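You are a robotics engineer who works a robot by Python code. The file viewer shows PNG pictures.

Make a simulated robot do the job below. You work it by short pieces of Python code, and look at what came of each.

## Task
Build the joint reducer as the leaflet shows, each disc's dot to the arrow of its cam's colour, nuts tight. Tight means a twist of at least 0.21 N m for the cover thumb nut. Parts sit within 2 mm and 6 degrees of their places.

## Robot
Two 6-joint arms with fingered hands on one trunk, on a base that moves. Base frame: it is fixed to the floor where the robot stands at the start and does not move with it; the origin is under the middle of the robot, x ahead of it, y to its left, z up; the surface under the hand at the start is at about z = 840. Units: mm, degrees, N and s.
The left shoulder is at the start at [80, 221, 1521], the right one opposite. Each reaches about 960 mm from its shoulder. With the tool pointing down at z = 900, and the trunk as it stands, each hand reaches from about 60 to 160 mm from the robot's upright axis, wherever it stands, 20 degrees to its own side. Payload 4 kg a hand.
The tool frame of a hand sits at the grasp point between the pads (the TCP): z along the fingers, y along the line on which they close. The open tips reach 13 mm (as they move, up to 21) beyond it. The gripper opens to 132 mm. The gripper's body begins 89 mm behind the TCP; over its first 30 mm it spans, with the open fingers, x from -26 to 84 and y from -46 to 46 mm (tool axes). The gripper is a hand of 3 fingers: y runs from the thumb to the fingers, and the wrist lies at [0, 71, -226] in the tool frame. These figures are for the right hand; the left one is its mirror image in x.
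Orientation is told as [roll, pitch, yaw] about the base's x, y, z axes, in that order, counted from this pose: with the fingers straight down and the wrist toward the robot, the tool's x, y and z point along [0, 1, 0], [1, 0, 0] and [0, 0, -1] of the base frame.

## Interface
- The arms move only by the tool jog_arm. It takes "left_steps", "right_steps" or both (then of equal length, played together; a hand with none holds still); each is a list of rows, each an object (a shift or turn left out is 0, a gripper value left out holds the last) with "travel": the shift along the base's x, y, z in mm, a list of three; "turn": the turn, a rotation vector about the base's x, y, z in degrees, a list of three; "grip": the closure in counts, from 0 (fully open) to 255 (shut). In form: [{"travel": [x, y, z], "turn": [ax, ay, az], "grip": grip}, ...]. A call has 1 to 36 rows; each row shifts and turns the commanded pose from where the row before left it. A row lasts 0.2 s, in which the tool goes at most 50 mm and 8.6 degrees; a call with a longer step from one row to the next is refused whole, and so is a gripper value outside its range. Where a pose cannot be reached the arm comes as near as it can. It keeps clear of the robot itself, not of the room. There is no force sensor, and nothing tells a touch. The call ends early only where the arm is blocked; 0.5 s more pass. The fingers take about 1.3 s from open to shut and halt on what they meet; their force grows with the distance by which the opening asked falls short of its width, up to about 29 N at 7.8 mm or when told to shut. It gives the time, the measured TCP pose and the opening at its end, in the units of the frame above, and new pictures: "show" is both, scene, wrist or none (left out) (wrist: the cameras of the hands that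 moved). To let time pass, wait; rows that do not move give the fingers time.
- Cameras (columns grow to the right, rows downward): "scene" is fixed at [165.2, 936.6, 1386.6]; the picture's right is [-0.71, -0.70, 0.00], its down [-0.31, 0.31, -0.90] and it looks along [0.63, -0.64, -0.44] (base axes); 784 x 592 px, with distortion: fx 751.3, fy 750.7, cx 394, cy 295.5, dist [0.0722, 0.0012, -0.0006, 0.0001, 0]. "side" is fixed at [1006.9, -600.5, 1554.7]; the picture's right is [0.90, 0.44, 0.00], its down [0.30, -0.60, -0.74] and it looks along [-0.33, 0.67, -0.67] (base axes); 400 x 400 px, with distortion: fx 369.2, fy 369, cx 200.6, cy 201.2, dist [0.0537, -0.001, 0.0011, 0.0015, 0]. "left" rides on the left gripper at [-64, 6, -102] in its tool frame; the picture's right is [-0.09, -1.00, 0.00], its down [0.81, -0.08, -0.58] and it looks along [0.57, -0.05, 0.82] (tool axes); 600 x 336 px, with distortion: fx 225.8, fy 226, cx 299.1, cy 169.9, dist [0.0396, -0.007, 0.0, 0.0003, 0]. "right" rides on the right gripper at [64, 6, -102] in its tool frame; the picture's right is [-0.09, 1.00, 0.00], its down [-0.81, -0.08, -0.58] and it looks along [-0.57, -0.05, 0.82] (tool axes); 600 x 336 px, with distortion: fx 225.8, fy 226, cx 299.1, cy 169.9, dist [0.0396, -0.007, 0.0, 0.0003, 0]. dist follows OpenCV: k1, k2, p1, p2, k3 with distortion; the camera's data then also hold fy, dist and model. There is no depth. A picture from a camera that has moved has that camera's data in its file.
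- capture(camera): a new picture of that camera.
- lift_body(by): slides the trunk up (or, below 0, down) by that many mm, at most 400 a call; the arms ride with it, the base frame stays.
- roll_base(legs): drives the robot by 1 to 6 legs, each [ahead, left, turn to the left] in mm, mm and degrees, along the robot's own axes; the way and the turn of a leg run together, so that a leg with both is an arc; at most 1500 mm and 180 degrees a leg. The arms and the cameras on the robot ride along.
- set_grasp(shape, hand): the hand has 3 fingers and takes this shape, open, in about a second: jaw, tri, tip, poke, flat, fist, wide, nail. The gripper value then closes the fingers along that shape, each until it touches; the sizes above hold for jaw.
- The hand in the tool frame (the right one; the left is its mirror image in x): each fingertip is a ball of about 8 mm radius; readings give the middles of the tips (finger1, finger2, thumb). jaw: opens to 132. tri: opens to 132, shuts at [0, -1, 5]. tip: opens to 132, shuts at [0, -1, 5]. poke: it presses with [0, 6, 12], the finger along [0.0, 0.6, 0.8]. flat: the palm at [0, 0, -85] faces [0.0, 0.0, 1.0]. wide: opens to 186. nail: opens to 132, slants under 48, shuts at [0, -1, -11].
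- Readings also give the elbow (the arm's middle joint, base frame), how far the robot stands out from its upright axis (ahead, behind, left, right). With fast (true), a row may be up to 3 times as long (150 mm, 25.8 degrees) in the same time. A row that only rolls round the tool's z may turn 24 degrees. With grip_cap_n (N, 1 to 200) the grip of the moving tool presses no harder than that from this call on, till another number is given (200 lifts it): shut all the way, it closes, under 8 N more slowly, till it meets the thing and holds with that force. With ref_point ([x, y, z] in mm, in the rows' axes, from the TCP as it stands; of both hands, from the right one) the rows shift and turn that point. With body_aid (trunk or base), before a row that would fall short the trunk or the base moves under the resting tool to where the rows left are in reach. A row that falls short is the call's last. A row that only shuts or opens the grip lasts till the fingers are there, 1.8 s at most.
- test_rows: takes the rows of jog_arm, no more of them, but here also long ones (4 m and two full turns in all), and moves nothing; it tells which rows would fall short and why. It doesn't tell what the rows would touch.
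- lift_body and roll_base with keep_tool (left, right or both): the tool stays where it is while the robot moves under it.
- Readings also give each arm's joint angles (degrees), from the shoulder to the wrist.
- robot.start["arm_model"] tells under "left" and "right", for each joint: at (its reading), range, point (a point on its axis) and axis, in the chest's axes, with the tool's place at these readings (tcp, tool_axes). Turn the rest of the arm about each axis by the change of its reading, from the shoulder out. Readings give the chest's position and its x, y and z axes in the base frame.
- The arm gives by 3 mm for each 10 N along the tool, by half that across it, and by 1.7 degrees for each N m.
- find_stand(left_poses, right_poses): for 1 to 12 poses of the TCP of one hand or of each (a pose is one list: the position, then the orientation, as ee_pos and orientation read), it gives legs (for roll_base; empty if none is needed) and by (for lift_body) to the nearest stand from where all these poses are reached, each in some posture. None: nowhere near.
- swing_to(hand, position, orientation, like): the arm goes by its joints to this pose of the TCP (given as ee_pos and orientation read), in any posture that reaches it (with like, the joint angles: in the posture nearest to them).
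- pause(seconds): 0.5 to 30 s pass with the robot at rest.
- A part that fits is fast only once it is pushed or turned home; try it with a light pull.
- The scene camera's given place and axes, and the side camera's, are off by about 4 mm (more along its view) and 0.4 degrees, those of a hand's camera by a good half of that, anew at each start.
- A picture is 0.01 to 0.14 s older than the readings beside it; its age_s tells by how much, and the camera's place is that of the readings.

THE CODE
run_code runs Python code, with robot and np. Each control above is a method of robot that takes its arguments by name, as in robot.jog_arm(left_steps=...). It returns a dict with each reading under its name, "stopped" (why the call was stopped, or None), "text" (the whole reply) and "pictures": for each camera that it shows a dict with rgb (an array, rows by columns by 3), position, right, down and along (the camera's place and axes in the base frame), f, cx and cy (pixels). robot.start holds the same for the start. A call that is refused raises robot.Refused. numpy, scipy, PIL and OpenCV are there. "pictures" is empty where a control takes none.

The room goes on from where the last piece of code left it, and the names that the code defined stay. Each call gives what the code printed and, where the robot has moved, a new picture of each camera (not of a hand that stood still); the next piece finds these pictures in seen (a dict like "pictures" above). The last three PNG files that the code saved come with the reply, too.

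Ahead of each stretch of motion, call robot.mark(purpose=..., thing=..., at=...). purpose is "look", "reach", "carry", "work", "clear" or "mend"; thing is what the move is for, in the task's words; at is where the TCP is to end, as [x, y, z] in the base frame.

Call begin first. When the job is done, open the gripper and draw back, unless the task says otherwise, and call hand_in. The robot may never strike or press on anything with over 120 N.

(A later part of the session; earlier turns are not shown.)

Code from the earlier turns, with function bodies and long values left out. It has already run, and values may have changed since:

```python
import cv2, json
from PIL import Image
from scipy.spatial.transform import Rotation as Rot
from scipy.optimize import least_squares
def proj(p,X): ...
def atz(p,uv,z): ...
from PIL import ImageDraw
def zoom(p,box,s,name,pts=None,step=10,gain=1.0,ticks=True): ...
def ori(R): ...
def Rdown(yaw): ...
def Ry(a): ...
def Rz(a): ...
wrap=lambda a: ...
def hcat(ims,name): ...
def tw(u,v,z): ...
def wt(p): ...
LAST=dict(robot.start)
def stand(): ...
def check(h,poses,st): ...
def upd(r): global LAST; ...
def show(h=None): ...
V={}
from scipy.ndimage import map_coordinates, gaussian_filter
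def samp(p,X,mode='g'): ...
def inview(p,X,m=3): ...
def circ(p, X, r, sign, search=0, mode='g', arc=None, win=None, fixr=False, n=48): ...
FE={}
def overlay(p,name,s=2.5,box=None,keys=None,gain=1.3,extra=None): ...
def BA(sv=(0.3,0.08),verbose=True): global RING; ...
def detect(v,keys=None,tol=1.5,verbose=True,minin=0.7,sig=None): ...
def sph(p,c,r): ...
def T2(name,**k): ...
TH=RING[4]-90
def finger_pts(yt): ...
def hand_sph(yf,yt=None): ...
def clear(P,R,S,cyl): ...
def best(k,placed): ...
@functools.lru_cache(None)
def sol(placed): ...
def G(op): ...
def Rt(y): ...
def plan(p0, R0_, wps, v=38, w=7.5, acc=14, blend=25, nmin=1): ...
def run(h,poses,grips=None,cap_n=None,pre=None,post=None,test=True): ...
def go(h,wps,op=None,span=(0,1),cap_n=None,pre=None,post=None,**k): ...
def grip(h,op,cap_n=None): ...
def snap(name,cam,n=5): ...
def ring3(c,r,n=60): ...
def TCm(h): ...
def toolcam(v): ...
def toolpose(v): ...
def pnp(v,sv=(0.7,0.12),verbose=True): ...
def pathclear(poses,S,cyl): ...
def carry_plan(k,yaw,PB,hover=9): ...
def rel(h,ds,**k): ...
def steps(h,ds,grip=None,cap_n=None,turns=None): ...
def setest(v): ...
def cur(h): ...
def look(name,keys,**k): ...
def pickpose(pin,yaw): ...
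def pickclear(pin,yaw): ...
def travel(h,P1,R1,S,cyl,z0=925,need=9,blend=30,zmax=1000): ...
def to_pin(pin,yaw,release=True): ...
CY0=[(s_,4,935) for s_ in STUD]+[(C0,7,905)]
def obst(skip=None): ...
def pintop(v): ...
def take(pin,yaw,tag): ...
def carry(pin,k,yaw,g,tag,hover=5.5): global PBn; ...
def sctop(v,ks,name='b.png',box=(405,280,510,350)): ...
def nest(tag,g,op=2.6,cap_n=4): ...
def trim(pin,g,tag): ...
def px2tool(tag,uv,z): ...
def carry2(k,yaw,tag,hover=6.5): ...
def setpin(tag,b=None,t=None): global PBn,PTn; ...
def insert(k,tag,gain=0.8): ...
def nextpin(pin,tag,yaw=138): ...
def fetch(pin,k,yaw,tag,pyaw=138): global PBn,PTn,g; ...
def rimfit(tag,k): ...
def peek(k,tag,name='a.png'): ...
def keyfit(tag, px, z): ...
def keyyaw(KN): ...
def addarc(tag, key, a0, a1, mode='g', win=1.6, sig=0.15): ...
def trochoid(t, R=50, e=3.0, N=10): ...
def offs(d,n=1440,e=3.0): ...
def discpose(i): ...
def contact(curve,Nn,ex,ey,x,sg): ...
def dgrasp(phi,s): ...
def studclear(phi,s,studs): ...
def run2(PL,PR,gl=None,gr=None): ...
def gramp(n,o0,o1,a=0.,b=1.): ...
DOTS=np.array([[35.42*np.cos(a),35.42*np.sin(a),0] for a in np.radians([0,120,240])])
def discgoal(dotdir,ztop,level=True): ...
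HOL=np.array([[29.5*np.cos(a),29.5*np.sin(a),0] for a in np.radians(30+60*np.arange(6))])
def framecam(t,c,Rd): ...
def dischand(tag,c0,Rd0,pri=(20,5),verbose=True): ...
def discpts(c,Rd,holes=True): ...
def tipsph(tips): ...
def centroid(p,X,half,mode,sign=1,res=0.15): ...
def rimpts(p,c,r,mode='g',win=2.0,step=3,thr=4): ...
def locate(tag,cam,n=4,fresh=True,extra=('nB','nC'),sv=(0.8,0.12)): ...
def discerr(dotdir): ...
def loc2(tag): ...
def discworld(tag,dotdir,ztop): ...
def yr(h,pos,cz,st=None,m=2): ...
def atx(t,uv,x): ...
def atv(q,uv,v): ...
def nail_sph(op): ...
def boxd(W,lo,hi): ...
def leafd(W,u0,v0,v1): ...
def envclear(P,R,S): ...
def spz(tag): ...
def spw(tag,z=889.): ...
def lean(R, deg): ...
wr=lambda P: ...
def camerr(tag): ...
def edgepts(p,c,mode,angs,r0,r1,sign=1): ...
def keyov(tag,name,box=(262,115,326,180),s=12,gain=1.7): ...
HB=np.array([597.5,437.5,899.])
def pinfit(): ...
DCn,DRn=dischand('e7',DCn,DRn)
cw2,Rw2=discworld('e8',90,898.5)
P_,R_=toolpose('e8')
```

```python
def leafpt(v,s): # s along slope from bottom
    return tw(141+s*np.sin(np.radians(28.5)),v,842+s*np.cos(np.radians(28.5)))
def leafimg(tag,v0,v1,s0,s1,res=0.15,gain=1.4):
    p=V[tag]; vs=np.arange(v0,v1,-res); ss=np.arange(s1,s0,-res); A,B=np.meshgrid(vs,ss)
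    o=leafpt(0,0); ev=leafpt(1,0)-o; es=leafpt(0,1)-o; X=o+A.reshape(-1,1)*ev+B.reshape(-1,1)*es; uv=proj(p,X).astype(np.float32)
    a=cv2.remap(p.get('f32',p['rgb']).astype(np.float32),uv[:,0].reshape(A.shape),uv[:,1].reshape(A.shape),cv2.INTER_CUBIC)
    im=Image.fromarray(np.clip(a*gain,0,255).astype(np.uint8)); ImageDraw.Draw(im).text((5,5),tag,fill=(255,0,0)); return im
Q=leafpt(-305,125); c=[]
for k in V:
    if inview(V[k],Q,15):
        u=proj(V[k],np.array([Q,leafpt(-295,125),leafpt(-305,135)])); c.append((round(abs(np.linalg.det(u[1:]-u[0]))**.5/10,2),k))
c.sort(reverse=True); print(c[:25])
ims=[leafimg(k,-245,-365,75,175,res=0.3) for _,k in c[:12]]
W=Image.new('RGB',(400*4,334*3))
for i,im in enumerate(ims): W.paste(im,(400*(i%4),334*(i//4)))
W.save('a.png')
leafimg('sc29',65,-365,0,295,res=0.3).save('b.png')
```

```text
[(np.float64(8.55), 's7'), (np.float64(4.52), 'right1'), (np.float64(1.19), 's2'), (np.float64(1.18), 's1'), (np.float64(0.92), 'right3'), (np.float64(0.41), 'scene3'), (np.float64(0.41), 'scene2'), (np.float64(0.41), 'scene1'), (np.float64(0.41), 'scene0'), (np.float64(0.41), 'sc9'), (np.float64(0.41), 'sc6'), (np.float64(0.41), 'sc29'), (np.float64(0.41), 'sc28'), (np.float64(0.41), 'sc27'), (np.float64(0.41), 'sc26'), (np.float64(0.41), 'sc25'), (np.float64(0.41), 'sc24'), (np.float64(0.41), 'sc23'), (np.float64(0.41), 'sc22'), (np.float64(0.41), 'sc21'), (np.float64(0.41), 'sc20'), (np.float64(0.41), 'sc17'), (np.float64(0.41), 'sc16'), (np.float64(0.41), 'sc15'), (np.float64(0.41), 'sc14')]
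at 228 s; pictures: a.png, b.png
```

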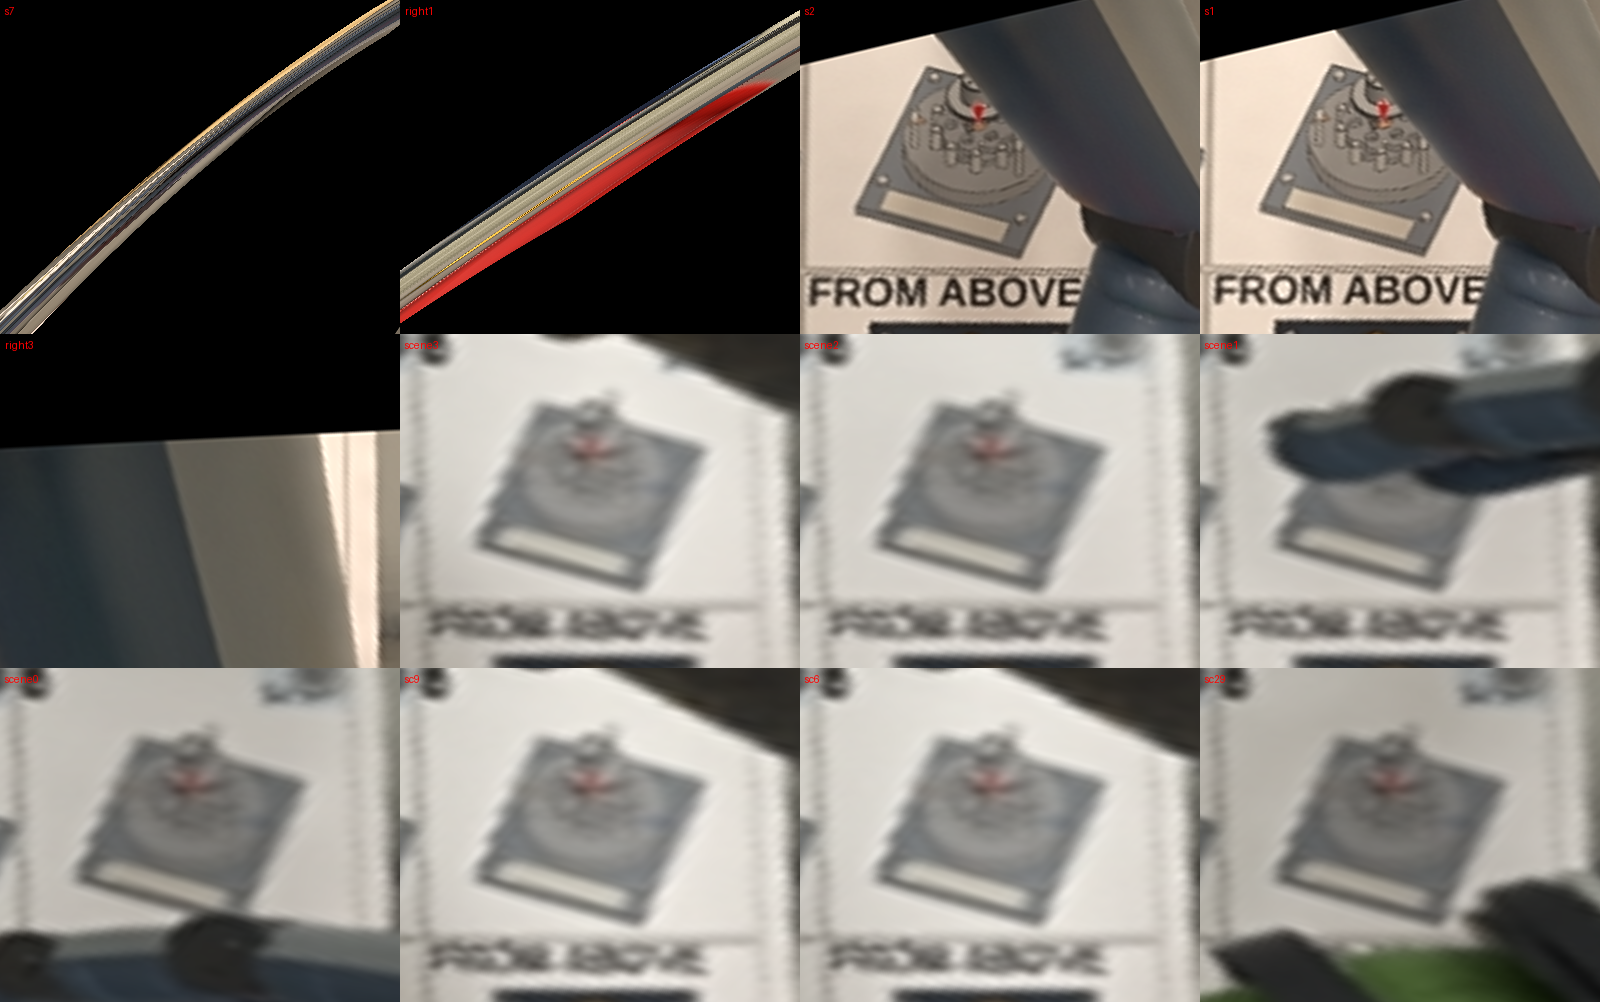

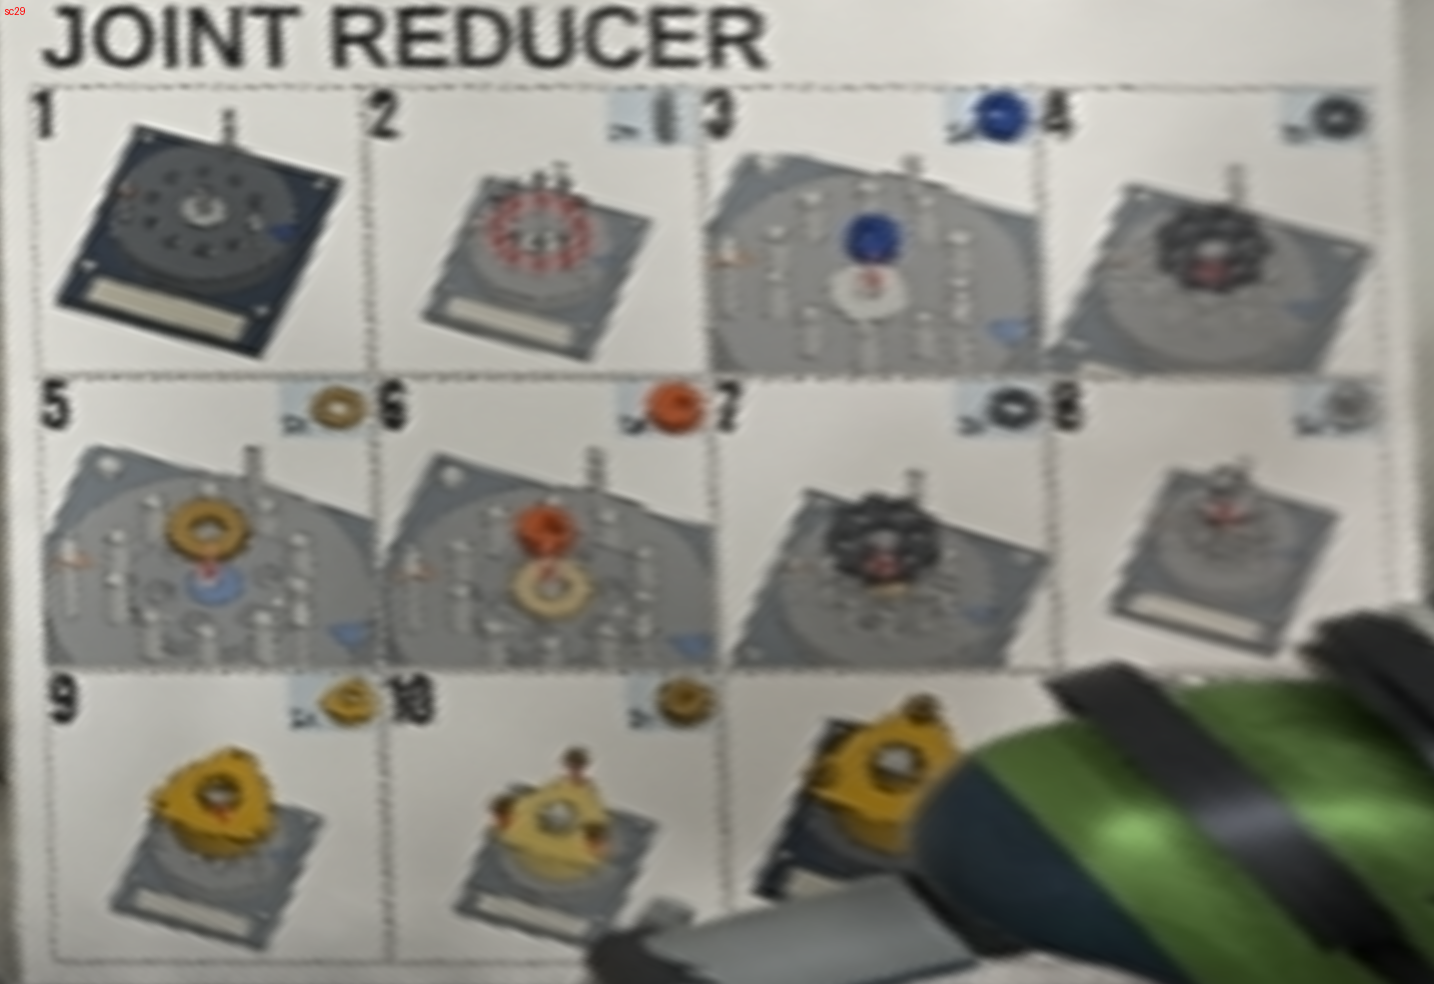

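```python
a=leafimg('s1',-275,-325,115,160,res=0.06,gain=1.5); b=leafimg('s2',-275,-325,115,160,res=0.06,gain=1.7); hcat([a,b],'a.png')
hcat([zoom(V['s1'],(185,265,255,336),11,None,gain=1.5),zoom(V['s2'],(185,265,255,336),11,None,gain=1.7)],'b.png')
ks=[k for k in V if V[k]['cam']=='side']; print(ks)
def avgleaf(ks,*a,**k): return Image.fromarray(np.median([np.array(leafimg(t,*a,**k)) for t in ks],axis=0).astype(np.uint8))
hcat([avgleaf(['scene2','scene3','sc6','sc9','sc13','sc14'],-265,-345,100,175,res=0.1,gain=1.4),avgleaf(['side0','side1','side2','sd24','sd29','sd26'],-265,-345,100,175,res=0.1,gain=1.2)],'c.png')
```

```text
['side0', 'side1', 'side2', 'side3', 'sd6', 'sd9', 'sd15', 'sd16', 'sd24', 'sd25', 'sd26', 'sd29']
at 228 s; pictures: a.png, b.png, c.png
```

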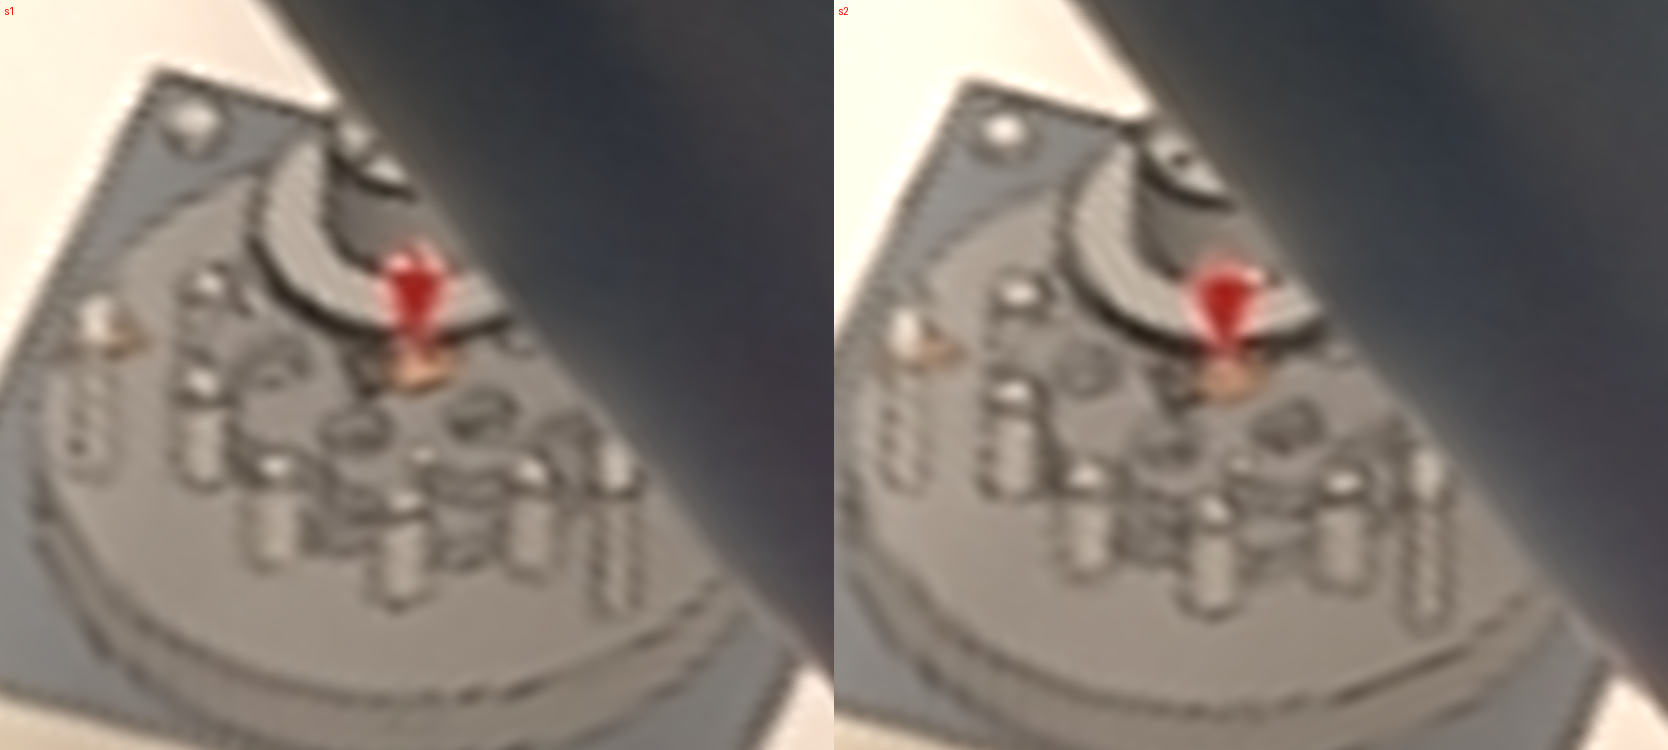

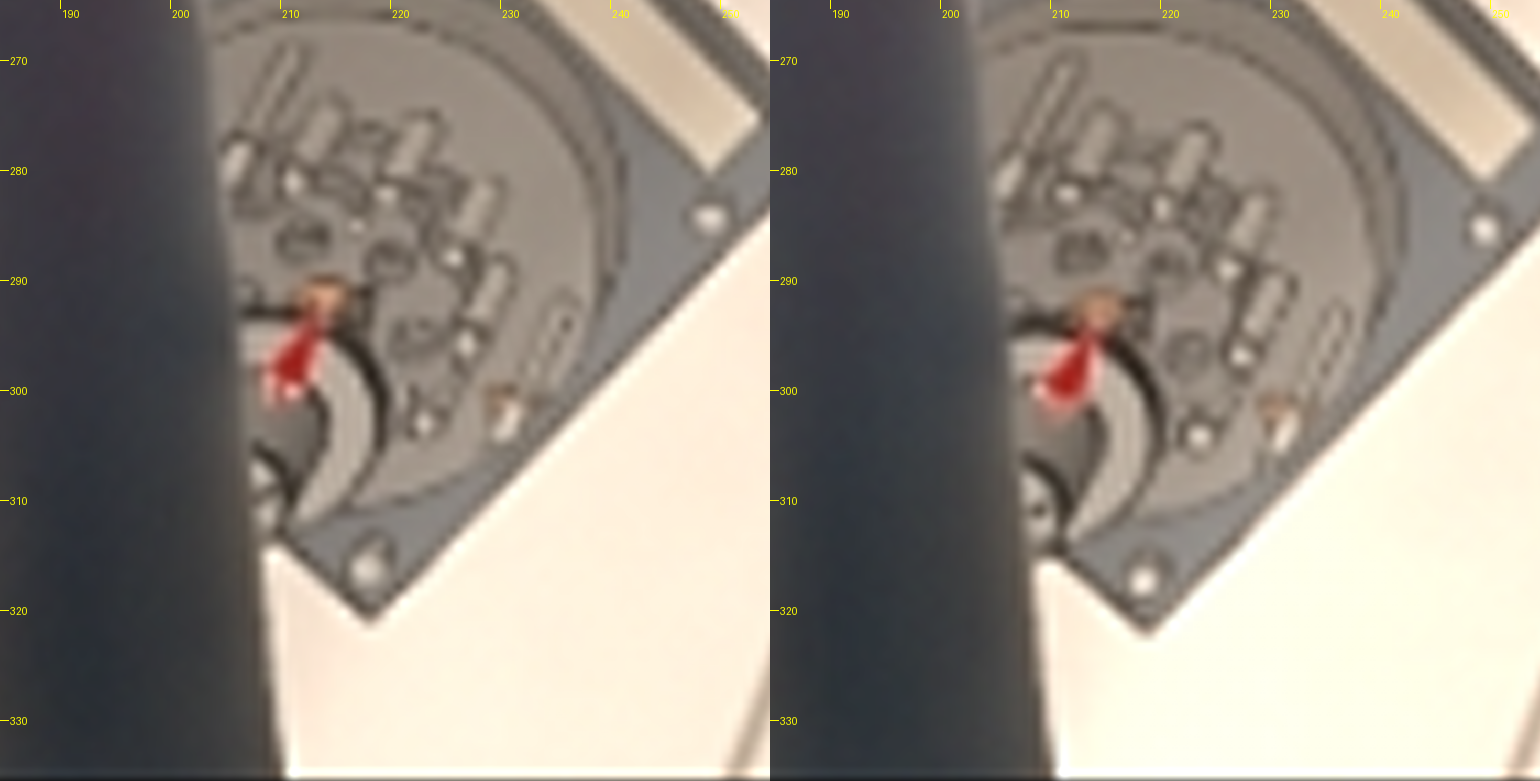

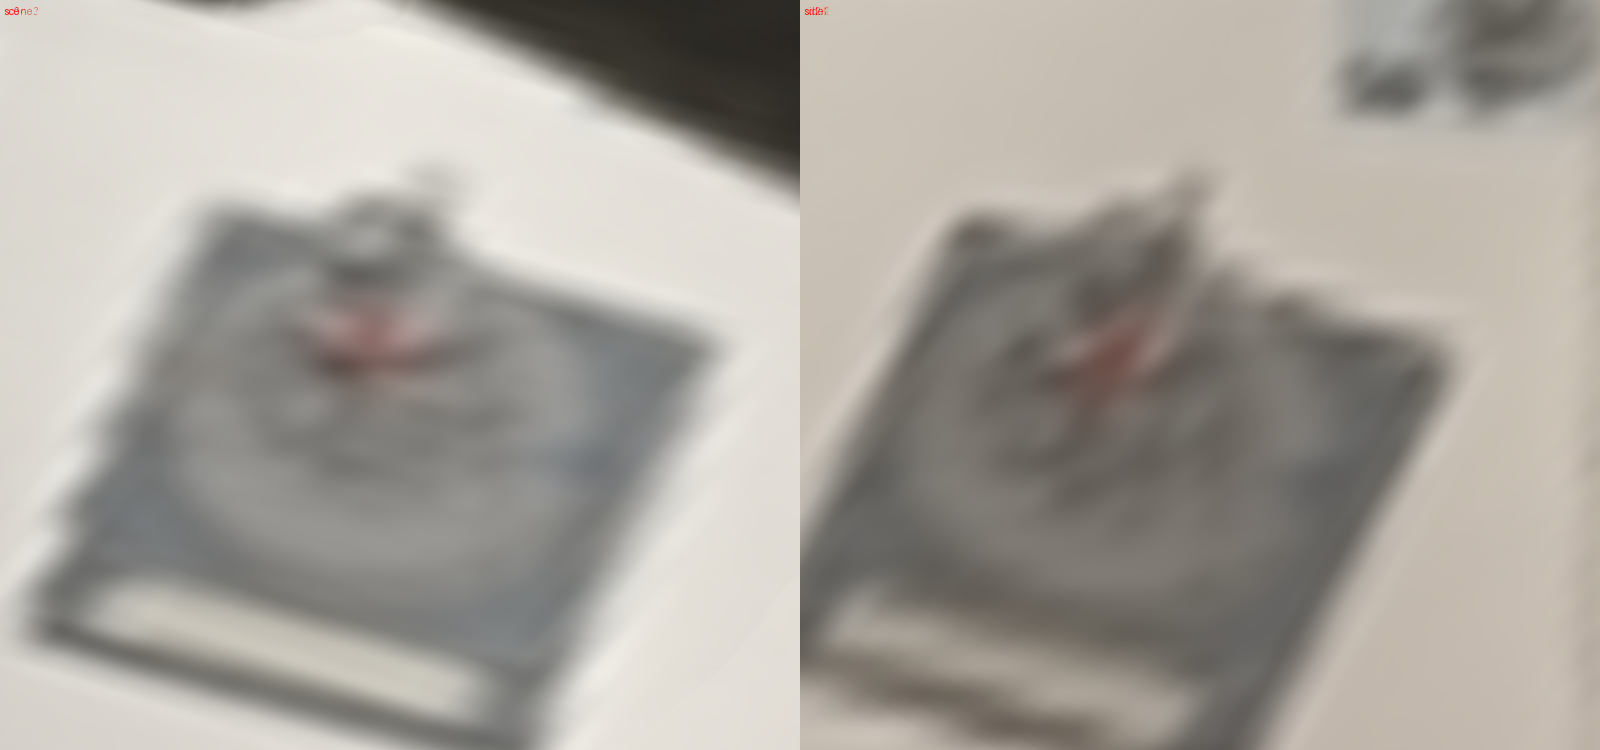

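```python
U=np.array([FE[f'u{k}'][0] for k in range(6)]); hc=U.mean(0); z_=(U[:,0]-hc[0])+1j*(U[:,1]-hc[1]); ha=np.degrees(np.angle((z_**6).sum()))/6
print('hub',hc,wt(hc),'dot R',np.abs(z_).round(2),'dot dir table',(ha-TH)%60)
Rg=Rt(-112); Ph=hc-Rg@np.array([0,1.2,0]); Ph[2]=922
Pl,Rl=cur('left')
robot.mark(purpose='clear',thing='second disc',at=[759.5,209.5,964.])
PL=plan(Pl+[0,0,9],Rl,[(np.r_[Pl[:2],966],Rl),(np.r_[Ph[:2]*.55+Pl[:2]*.45,962],Rt(-115)),(np.r_[Ph[:2],945],Rg),(Ph,Rg)],blend=28,v=38)
pre=[{'travel':[0,0,1.5],'grip':int(G(86.5))},{'travel':[0,0,3]},{'travel':[0,0,4.5]}]
print(len(PL),check('left',PL,stand()),pathclear(PL,tipsph(LAST['left_fingertips']),CY0[:3]).round(0))
run('left',PL,gramp(len(PL),86.5,58,0.3,0.85),pre=pre,cap_n=20)
robot.mark(purpose='reach',thing='output hub',at=[float(Ph[0]),float(Ph[1]),893.])
look('h1',[f'u{k}' for k in range(6)],cam='left',tol=4)
overlay(V['h1'],'a.png',5,box=(180,30,420,230),keys=[f'u{k}' for k in range(6)],gain=1.2)
snap('sc30','scene',10); overlay(V['sc30'],'b.png',10,box=(395,270,520,365),keys=[f't{i}' for i in range(10)],gain=2)
```

```text
hub [597.78063289 437.46749834 898.84722537] [-105.85255142  269.1975194   898.84722537] dot R [12.96 13.08 13.02 12.97 12.92 13.02] dot dir table 26.547878093854145
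13 ............. [15. 15. 15. 15. 17. 19. 20. 21. 25. 30. 35. 42. 48. 50. 50. 44. 39. 33. 27. 22. 20. 19. 20. 24. 29. 36. 42. 50. 57. 65. 73. 81. 89. 97. 99. 99. 99. 99. 99.
 99. 99. 99. 99. 99. 99. 99. 99. 99.]
left at [597.  436.3 919.6] err [-0.96 -2.35 -2.4 ] rot [-0.13 -0.18  0.  ] open 57.7 chest 1540.9 t 232.0
h1 u0:1.8 u1:1.9 u2:1.9 u3:1.9 u4:1.9 u5:1.9
pnp h1 6 dv [-0.28  0.79  0.3   0.04 -0.    0.02] rms px 0.11
at 232 s; pictures: scene, left, side, a.png, b.png
```

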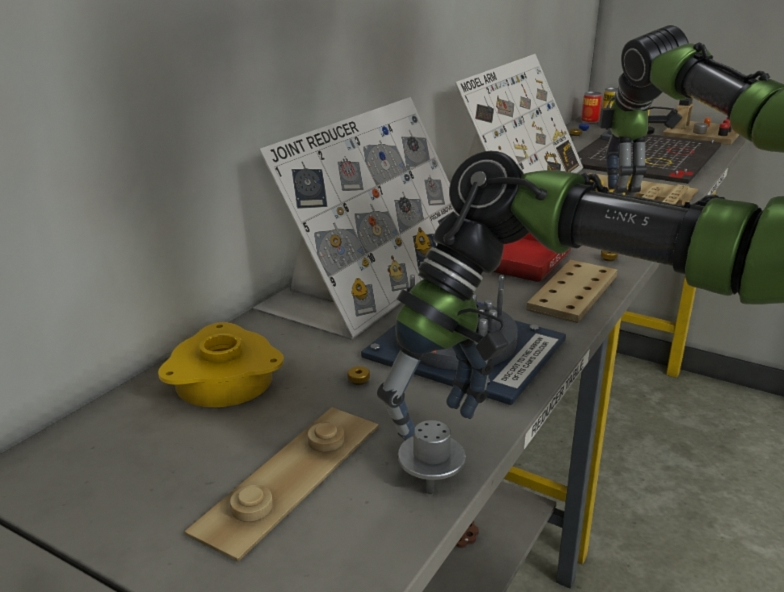

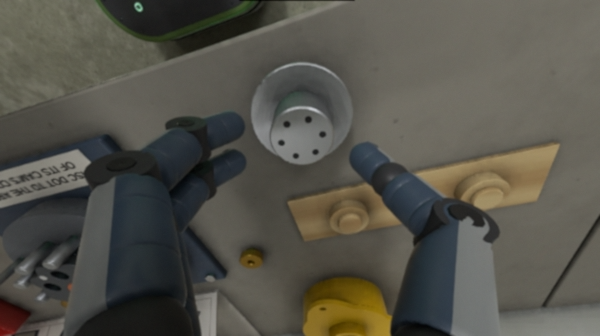

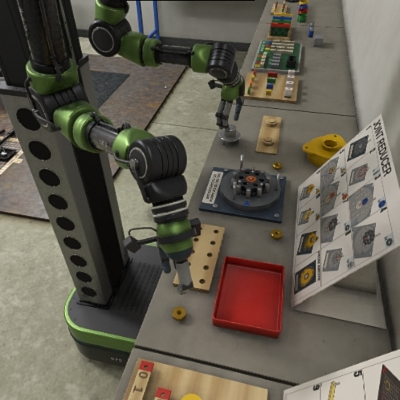

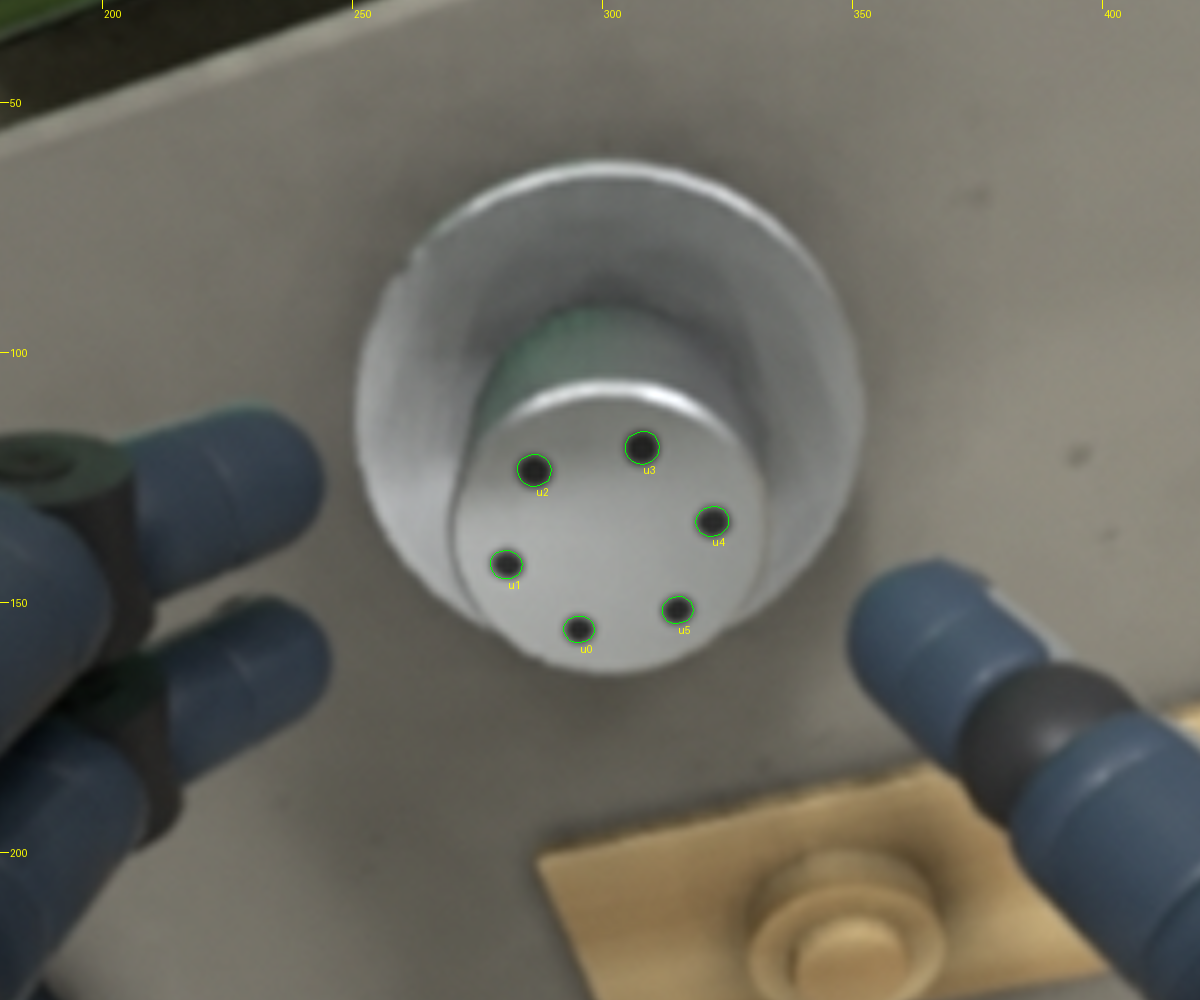

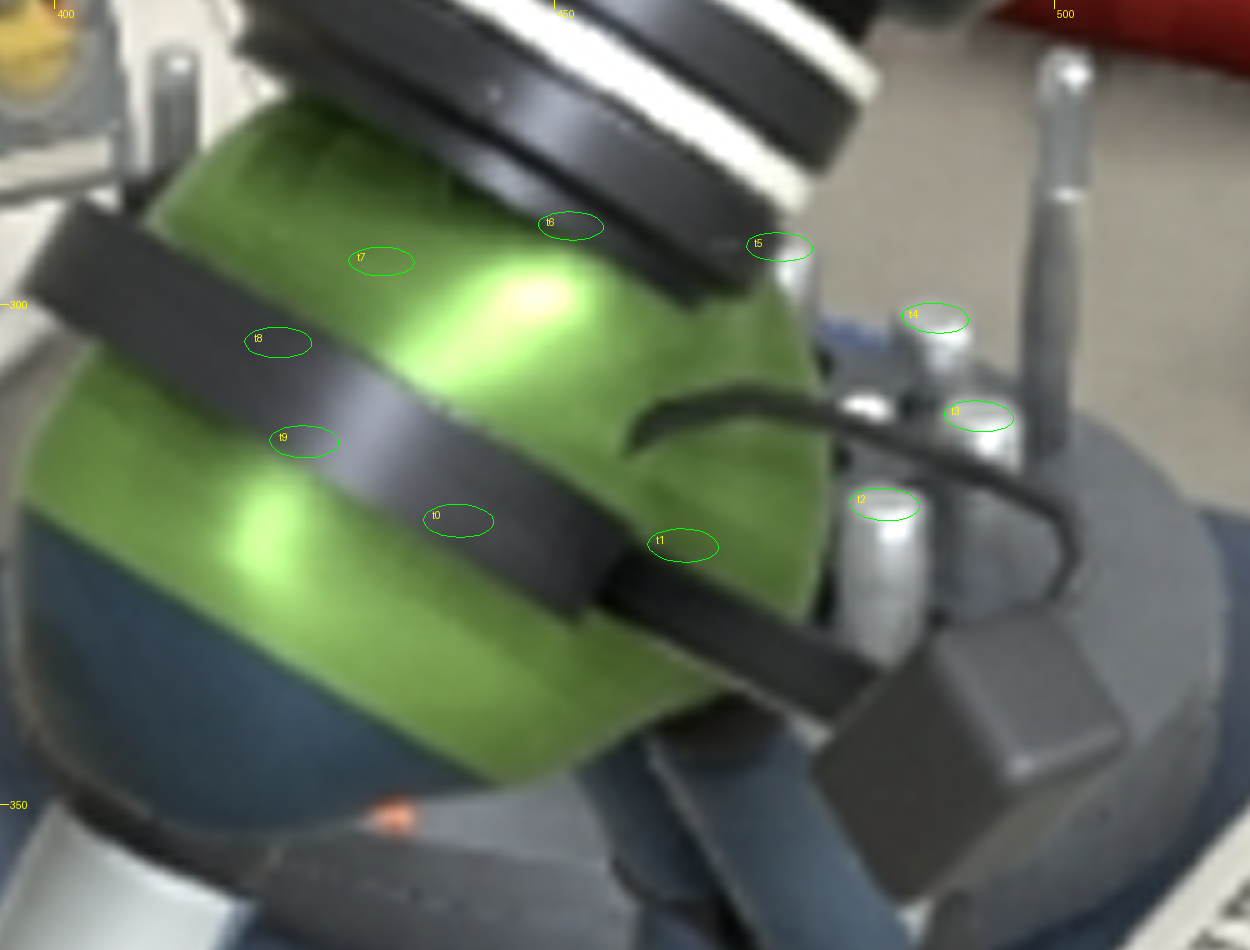

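```python
p=V['h1']; q=V['sc30']
print('top',circ(p,hc,19.5,1,win=1.5,arc=(-60,90)))
for z in (868,870,872,874): 
    o=circ(p,np.r_[hc[:2],z],37,1,win=2.5); print(z,(o[0]-hc).round(2),o[1:])
for z in (870,872): 
    o=circ(q,np.r_[hc[:2],z],37,1,win=2.5,arc=(200,420)); print('scene',z,(o[0]-hc).round(2),o[1:])
pts=[]
for a in (116.55,236.55,356.55):
    c=hc[:2]+29.5*Rz(TH+a)[:2,0]; pts+= [ring3(np.r_[c,840],4.2,12),ring3(np.r_[c,852],4.2,12)]
pts+=[ring3(np.r_[hc[:2],872],37),ring3(np.r_[hc[:2],866],37),ring3(hc,19.5,30),ring3(np.r_[hc[:2],872],19.5,30)]
zoom(q,(385,410,480,505),11,'a.png',gain=1.8,pts=proj(q,np.vstack(pts)))
zoom(q,(415,470,450,505),25,'b.png',gain=2.6,step=5)
snap('sd30','side',10); zoom(V['sd30'],(212,118,248,154),22,'c.png',gain=1.5,pts=proj(V['sd30'],np.vstack(pts[:6])))
```

```text
top (array([598.24258727, 437.4607561 , 898.84722537]), 18.691029547076486, 0.11664401228059497, np.float64(0.9166666666666666), 58.434913635253906)
868 [ -0.21   0.05 -30.85] (36.840418422703586, 0.12528728779978535, np.float64(0.6875), 26.333045959472656)
870 [ -1.05   0.08 -28.85] (36.36279885232541, 0.12447697262562515, np.float64(0.6875), 26.22431182861328)
872 [ -1.88   0.11 -26.85] (35.886676196951356, 0.12333391463549327, np.float64(0.6875), 26.138641357421875)
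874 [ -2.71   0.14 -24.85] (35.414565662617086, 0.12331472545869274, np.float64(0.6875), 26.052860260009766)
scene 870 [ -1.58   1.46 -28.85] (36.41549587984497, 0.1638596255825394, np.float64(0.5208333333333334), 14.592155456542969)
scene 872 [ -3.13   3.29 -26.85] (36.26098182708521, 0.1821104621079236, np.float64(0.5208333333333334), 14.668262481689453)
at 232 s; pictures: a.png, b.png, c.png
```

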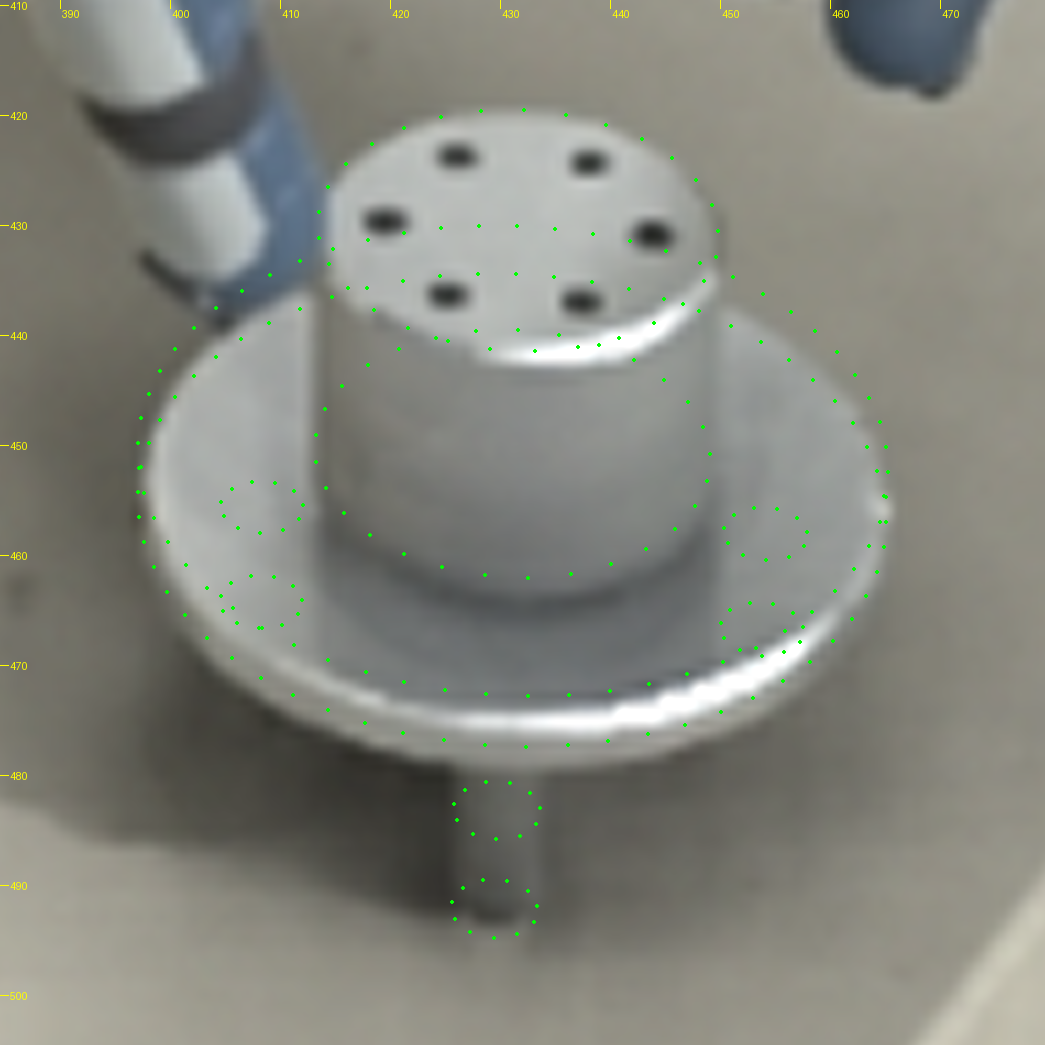

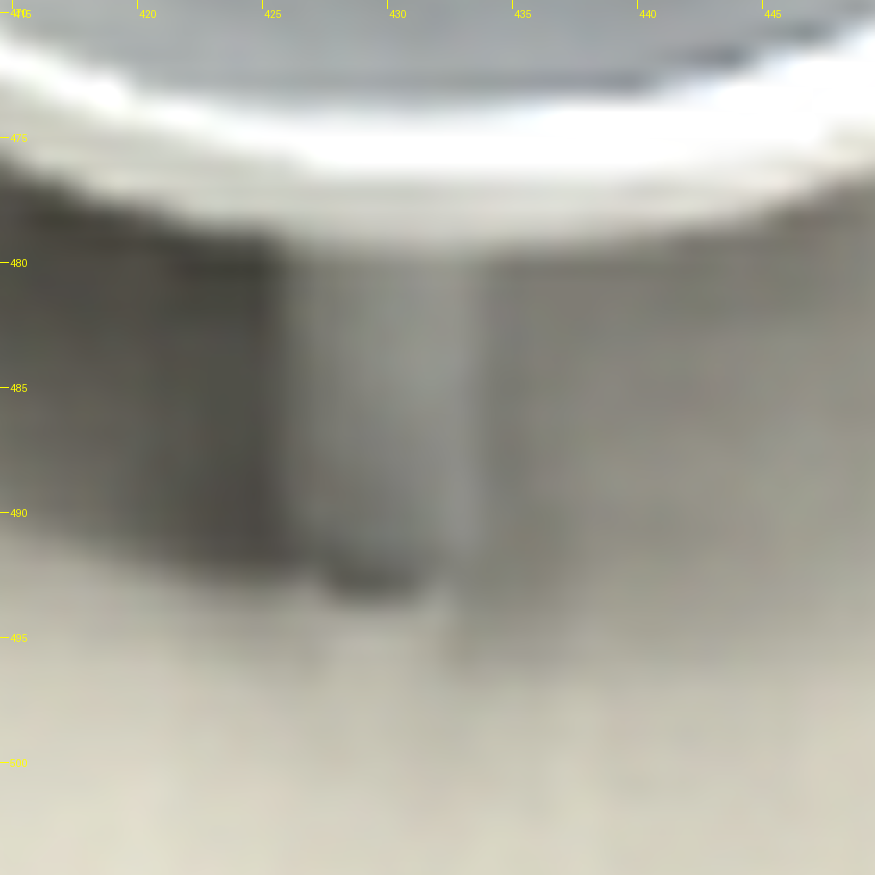

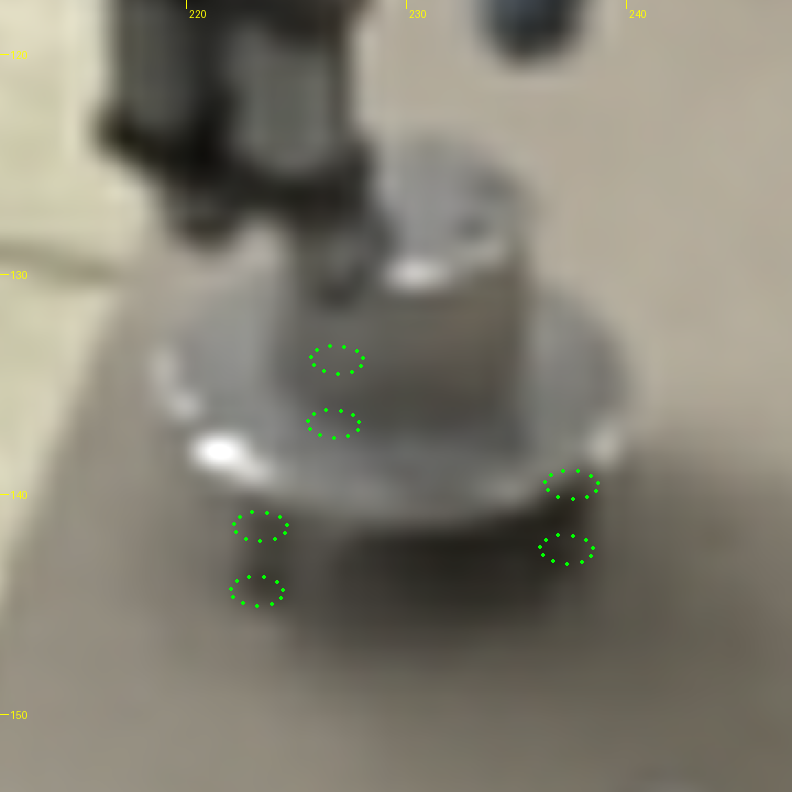

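```python
HD=np.array([[13*np.cos(np.radians(30+60*k)),13*np.sin(np.radians(30+60*k)),0] for k in range(6)])
HPIN=np.array([[29.5*np.cos(np.radians(120*k)),29.5*np.sin(np.radians(120*k)),-58.85] for k in range(3)])
ZF=-31.35; RF=36.96
def hubhand(tag,c0,Rh0,verbose=True,pri=(10,10)):
    t=toolcam(tag); c,Rh=np.array(c0,float),Rh0
    for it in range(3):
        q=framecam(t,c,Rh); U=[];M=[]
        for X in HD:
            Y,r,rms,inl,con=circ(q,X,1.9,-1,search=3 if it==0 else 0,win=1.2)
            if inl>.7 and con>15: U.append(proj(q,Y)[0]); M.append(X)
        th=np.radians(np.arange(0,360,4)); D=np.stack([np.cos(th),np.sin(th),0*th],1); w=2.5 if it==0 else 1.3
        rs=np.linspace(RF-w,RF+w,41); I=samp(q,np.array([0,0,ZF])+D[:,None]*rs[None,:,None],'g')
        Gd=np.clip(-np.gradient(gaussian_filter(I,(0,2.5),mode='nearest'),axis=1),0,None); gm=Gd.max(1); Wt=np.clip(Gd-.55*gm[:,None],0,None); re=(Wt*rs).sum(1)/(Wt.sum(1)+1e-9)
        Eu=proj(q,np.array([0,0,ZF])+D*re[:,None]); Et=c+(np.array([0,0,ZF])+D*RF)@Rh.T
        vis=(gm>0.6)&(Et[:,0]<c[0]-4)&(np.abs(Et[:,1]-c[1])<33); Eu=Eu[vis]
        U=np.array(U);M=np.array(M); mk=lambda v:(v[:3],Rot.from_rotvec(v[3:],degrees=True).as_matrix()@Rh0)
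        def f(v):
            c_,R_=mk(v); q_=framecam(t,c_,R_)
            return np.r_[((proj(t,c_+M@R_.T)-U)/0.1).ravel(),(np.linalg.norm(atz(q_,Eu,ZF)[:,:2],axis=1)-RF)/0.3,v[3:5]/pri[0],(v[2]-c0[2])/pri[1]]
        o=least_squares(f,np.r_[c0,0,0,0],loss='cauchy',f_scale=1.5); c,Rh=mk(o.x)
    if verbose: print('dots',len(U),'edge',len(Eu),'top',c.round(2),'tilt',np.degrees(Rh[:2,2]).round(2),'pin dir',np.degrees(np.arctan2(Rh[1,0],Rh[0,0])).round(2),'sd',np.sqrt(np.diag(np.linalg.inv(o.jac.T@o.jac))).round(2))
    return c,Rh
def hubpts(c,Rh): return c+np.vstack([HD,ring3([0,0,ZF],RF),ring3([0,0,0],19,30),HPIN])@Rh.T
P_,R_=toolpose('h1'); HW0=Rz(TH+116.55)
c,Rh=hubhand('h1',R_.T@(hc-P_),R_.T@HW0); print('expected tilt',np.degrees((R_.T@HW0)[:2,2]).round(2),R_.T@(hc-P_))
want=np.array([0,1.2,-5.0]); d=R_@(c-want); d[:2]*=0.85; print(d)
steps('left',[d*[.6,.6,.3],d*[.4,.4,.42],d*[0,0,.28]],grip=G(50))
snap('h2','left'); c2,Rh2=hubhand('h2',want,Rh)
if np.abs(c2-want)[:2].max()<1.6:
    upd(robot.jog_arm(left_steps=[{'grip':255}],grip_cap_n=20)); show('left')
    snap('h3','left'); c2,Rh2=hubhand('h3',c2,Rh2)
    zoom(V['h3'],(180,50,420,230),5,'a.png',pts=proj(toolcam('h3'),hubpts(c2,Rh2)),gain=1.3,step=50)
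```

```text
dots 6 edge 32 top [ 0.81 -2.11 22.42] tilt [0.47 0.06] pin dir -138.56 sd [0.1  0.03 0.2  0.2  0.17 0.13]
expected tilt [ 0.17 -0.1 ] [ 0.57227805 -2.09311208 21.95340538]
[  1.17287128   2.70961109 -27.41231546]
moved [  1.5   2.4 -27.5] asked [  1.2   2.7 -27.4] at [598.3 437.9 893.3] open 50.2 
dots 6 edge 31 top [ 0.23  0.87 -5.69] tilt [ 0.18 -0.16] pin dir -138.55 sd [0.08 0.02 0.12 0.18 0.15 0.11]
left [598.3, 437.8, 893.0] [0.2, -0.1, -98.6] open 33.7 [[-12.7, 24.7, 5.2], [12.0, 22.9, 4.3], [0.1, -24.1, 2.3]] [-4.1, -22.8, 0.0, 108.5, -39.2, -74.9, -101.1]
t 234.5 stop None base [336.0, 94.4, 13.6] chest [337.4, 97.5, 1540.9]
dots 6 edge 32 top [ 0.4   0.76 -6.3 ] tilt [0.52 0.68] pin dir -138.1 sd [0.08 0.02 0.13 0.19 0.15 0.11]
at 235 s; pictures: scene, left, side, a.png
```

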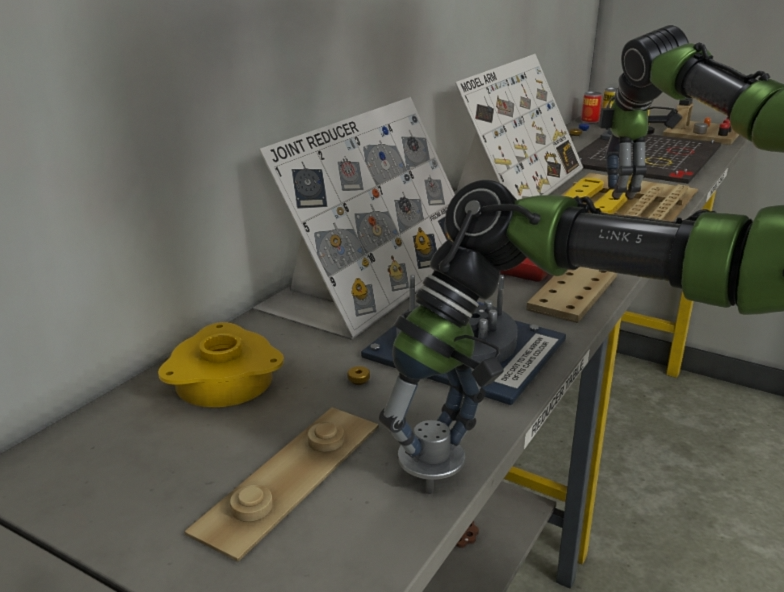

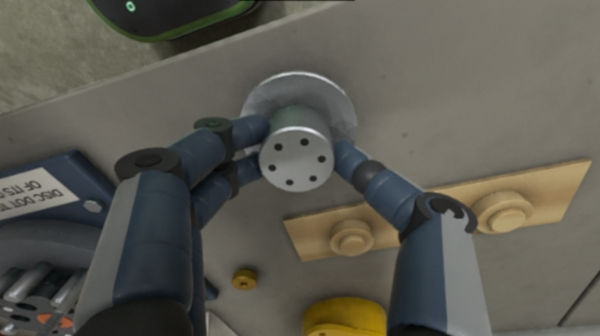

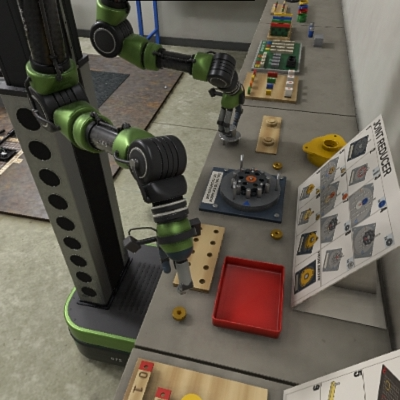

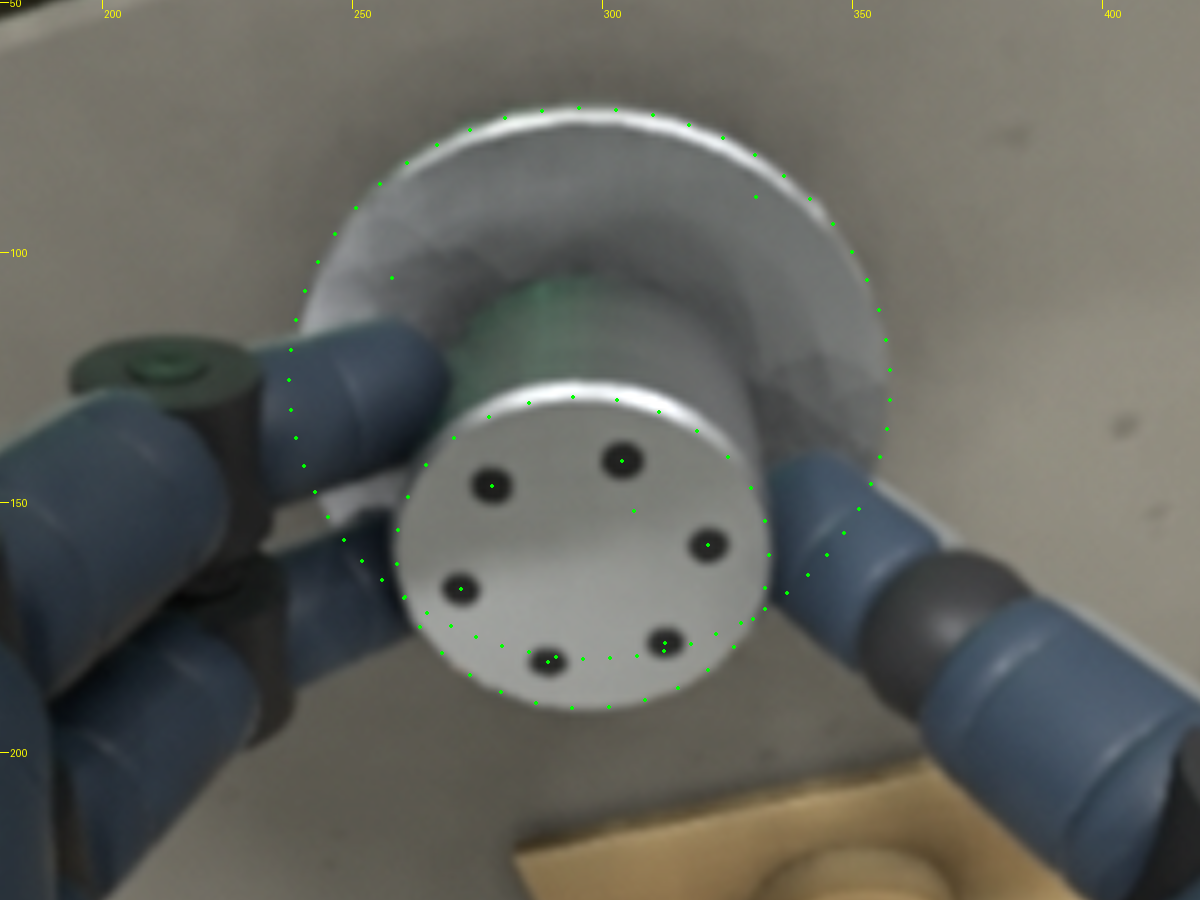

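```python
def discfit(tag,c0,dd,z):
    p=V[tag]; Rw=Rz(TH+dd); A=[];B=[]
    for X,r,sg in [(h_,7.7,-1) for h_ in HOL]+[(d_,3.3,1) for d_ in DOTS]:
        W=tw(*c0,z)+Rw@X; Y,rr,rms,inl,con=circ(p,W,r,sg,win=1.5)
        if inl>.8 and con>8 and np.linalg.norm(Y-W)<2 and abs(rr-r)<.6: A.append(X[0]+1j*X[1]); B.append(complex(*wt(Y)[:2]))
    if len(A)<2: print(tag,'few'); return
    A=np.array(A);B=np.array(B); k=np.sum((B-B.mean())*np.conj(A-A.mean())); k/=abs(k); c=B.mean()-k*A.mean()
    print(tag,len(A),'centre',np.round([c.real,c.imag],2),'yaw off',round(wrap(np.degrees(np.angle(k))-dd),2),'res',np.abs(B-c-k*A).max().round(2))
for t_ in('s13','s16','s20','s23','o8','o9','o12'): discfit(t_,(-0.2,-2.5),268.5,885.0)
discfit('e8',(0.1,3.7),90,899.0)
HC,HR=c2.copy(),Rh2.copy()
def hubgoal(ztip,uv=(0,0.6),dirn=59.2,level=True):
    Rw=Rz(TH+dirn); R=Rw@HR.T
    if not level: R=Rdown(ori(R)[2])
    return tw(*uv,ztip)-R@(HC+HR@np.array([0,0,-58.85])),R
Pg,Rg=hubgoal(910,level=False); print(wt(Pg),wrap(ori(Rg)[2]-TH))
Pl,Rl=cur('left')
PL=plan(Pl,Rl,[(Pl+[0,0,45],Rl),(tw(-60,150,1003),Rt(-140)),(np.r_[Pg[:2],1003],Rg),(Pg,Rg)],blend=28,v=34,acc=10)
S=np.vstack([np.c_[HC+HPIN@HR.T-[0,0,4],np.full(3,4.3)],np.c_[ring3(HC+[0,0,33],34,20),np.full(20,3.5)]])
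print(len(PL),check('left',PL,stand()),pathclear(PL,S,obst()).round(0))
```

```text
s13 4 centre [ 0.14 -2.56] yaw off -0.5 res 0.69
s16 3 centre [-0.13 -2.38] yaw off -0.28 res 0.36
s20 4 centre [ 0.1  -2.72] yaw off -0.49 res 0.44
s23 3 centre [ 0.06 -2.66] yaw off -0.25 res 0.37
o8 2 centre [ 0.06 -2.35] yaw off -0.14 res 0.18
o9 few
o12 few
e8 9 centre [0.14 3.87] yaw off 0.53 res 0.79
[  0.08725626   0.48086523 962.54522278] -168.89958640660305
16 ................ [99. 99. 99. 99. 99. 99. 99. 99. 99. 99. 99. 99. 99. 99. 99. 99. 99. 99. 99. 99. 99. 99. 94. 88. 82. 76. 71. 67. 61. 56. 51. 46. 40. 35. 28. 25. 24. 24. 25.
 21. 20. 20. 21. 25. 29. 34. 39. 42. 40. 38. 35. 33. 30. 26. 23. 20. 18. 17. 16. 15.]
at 235 s; pictures: none, as the robot has not moved
```

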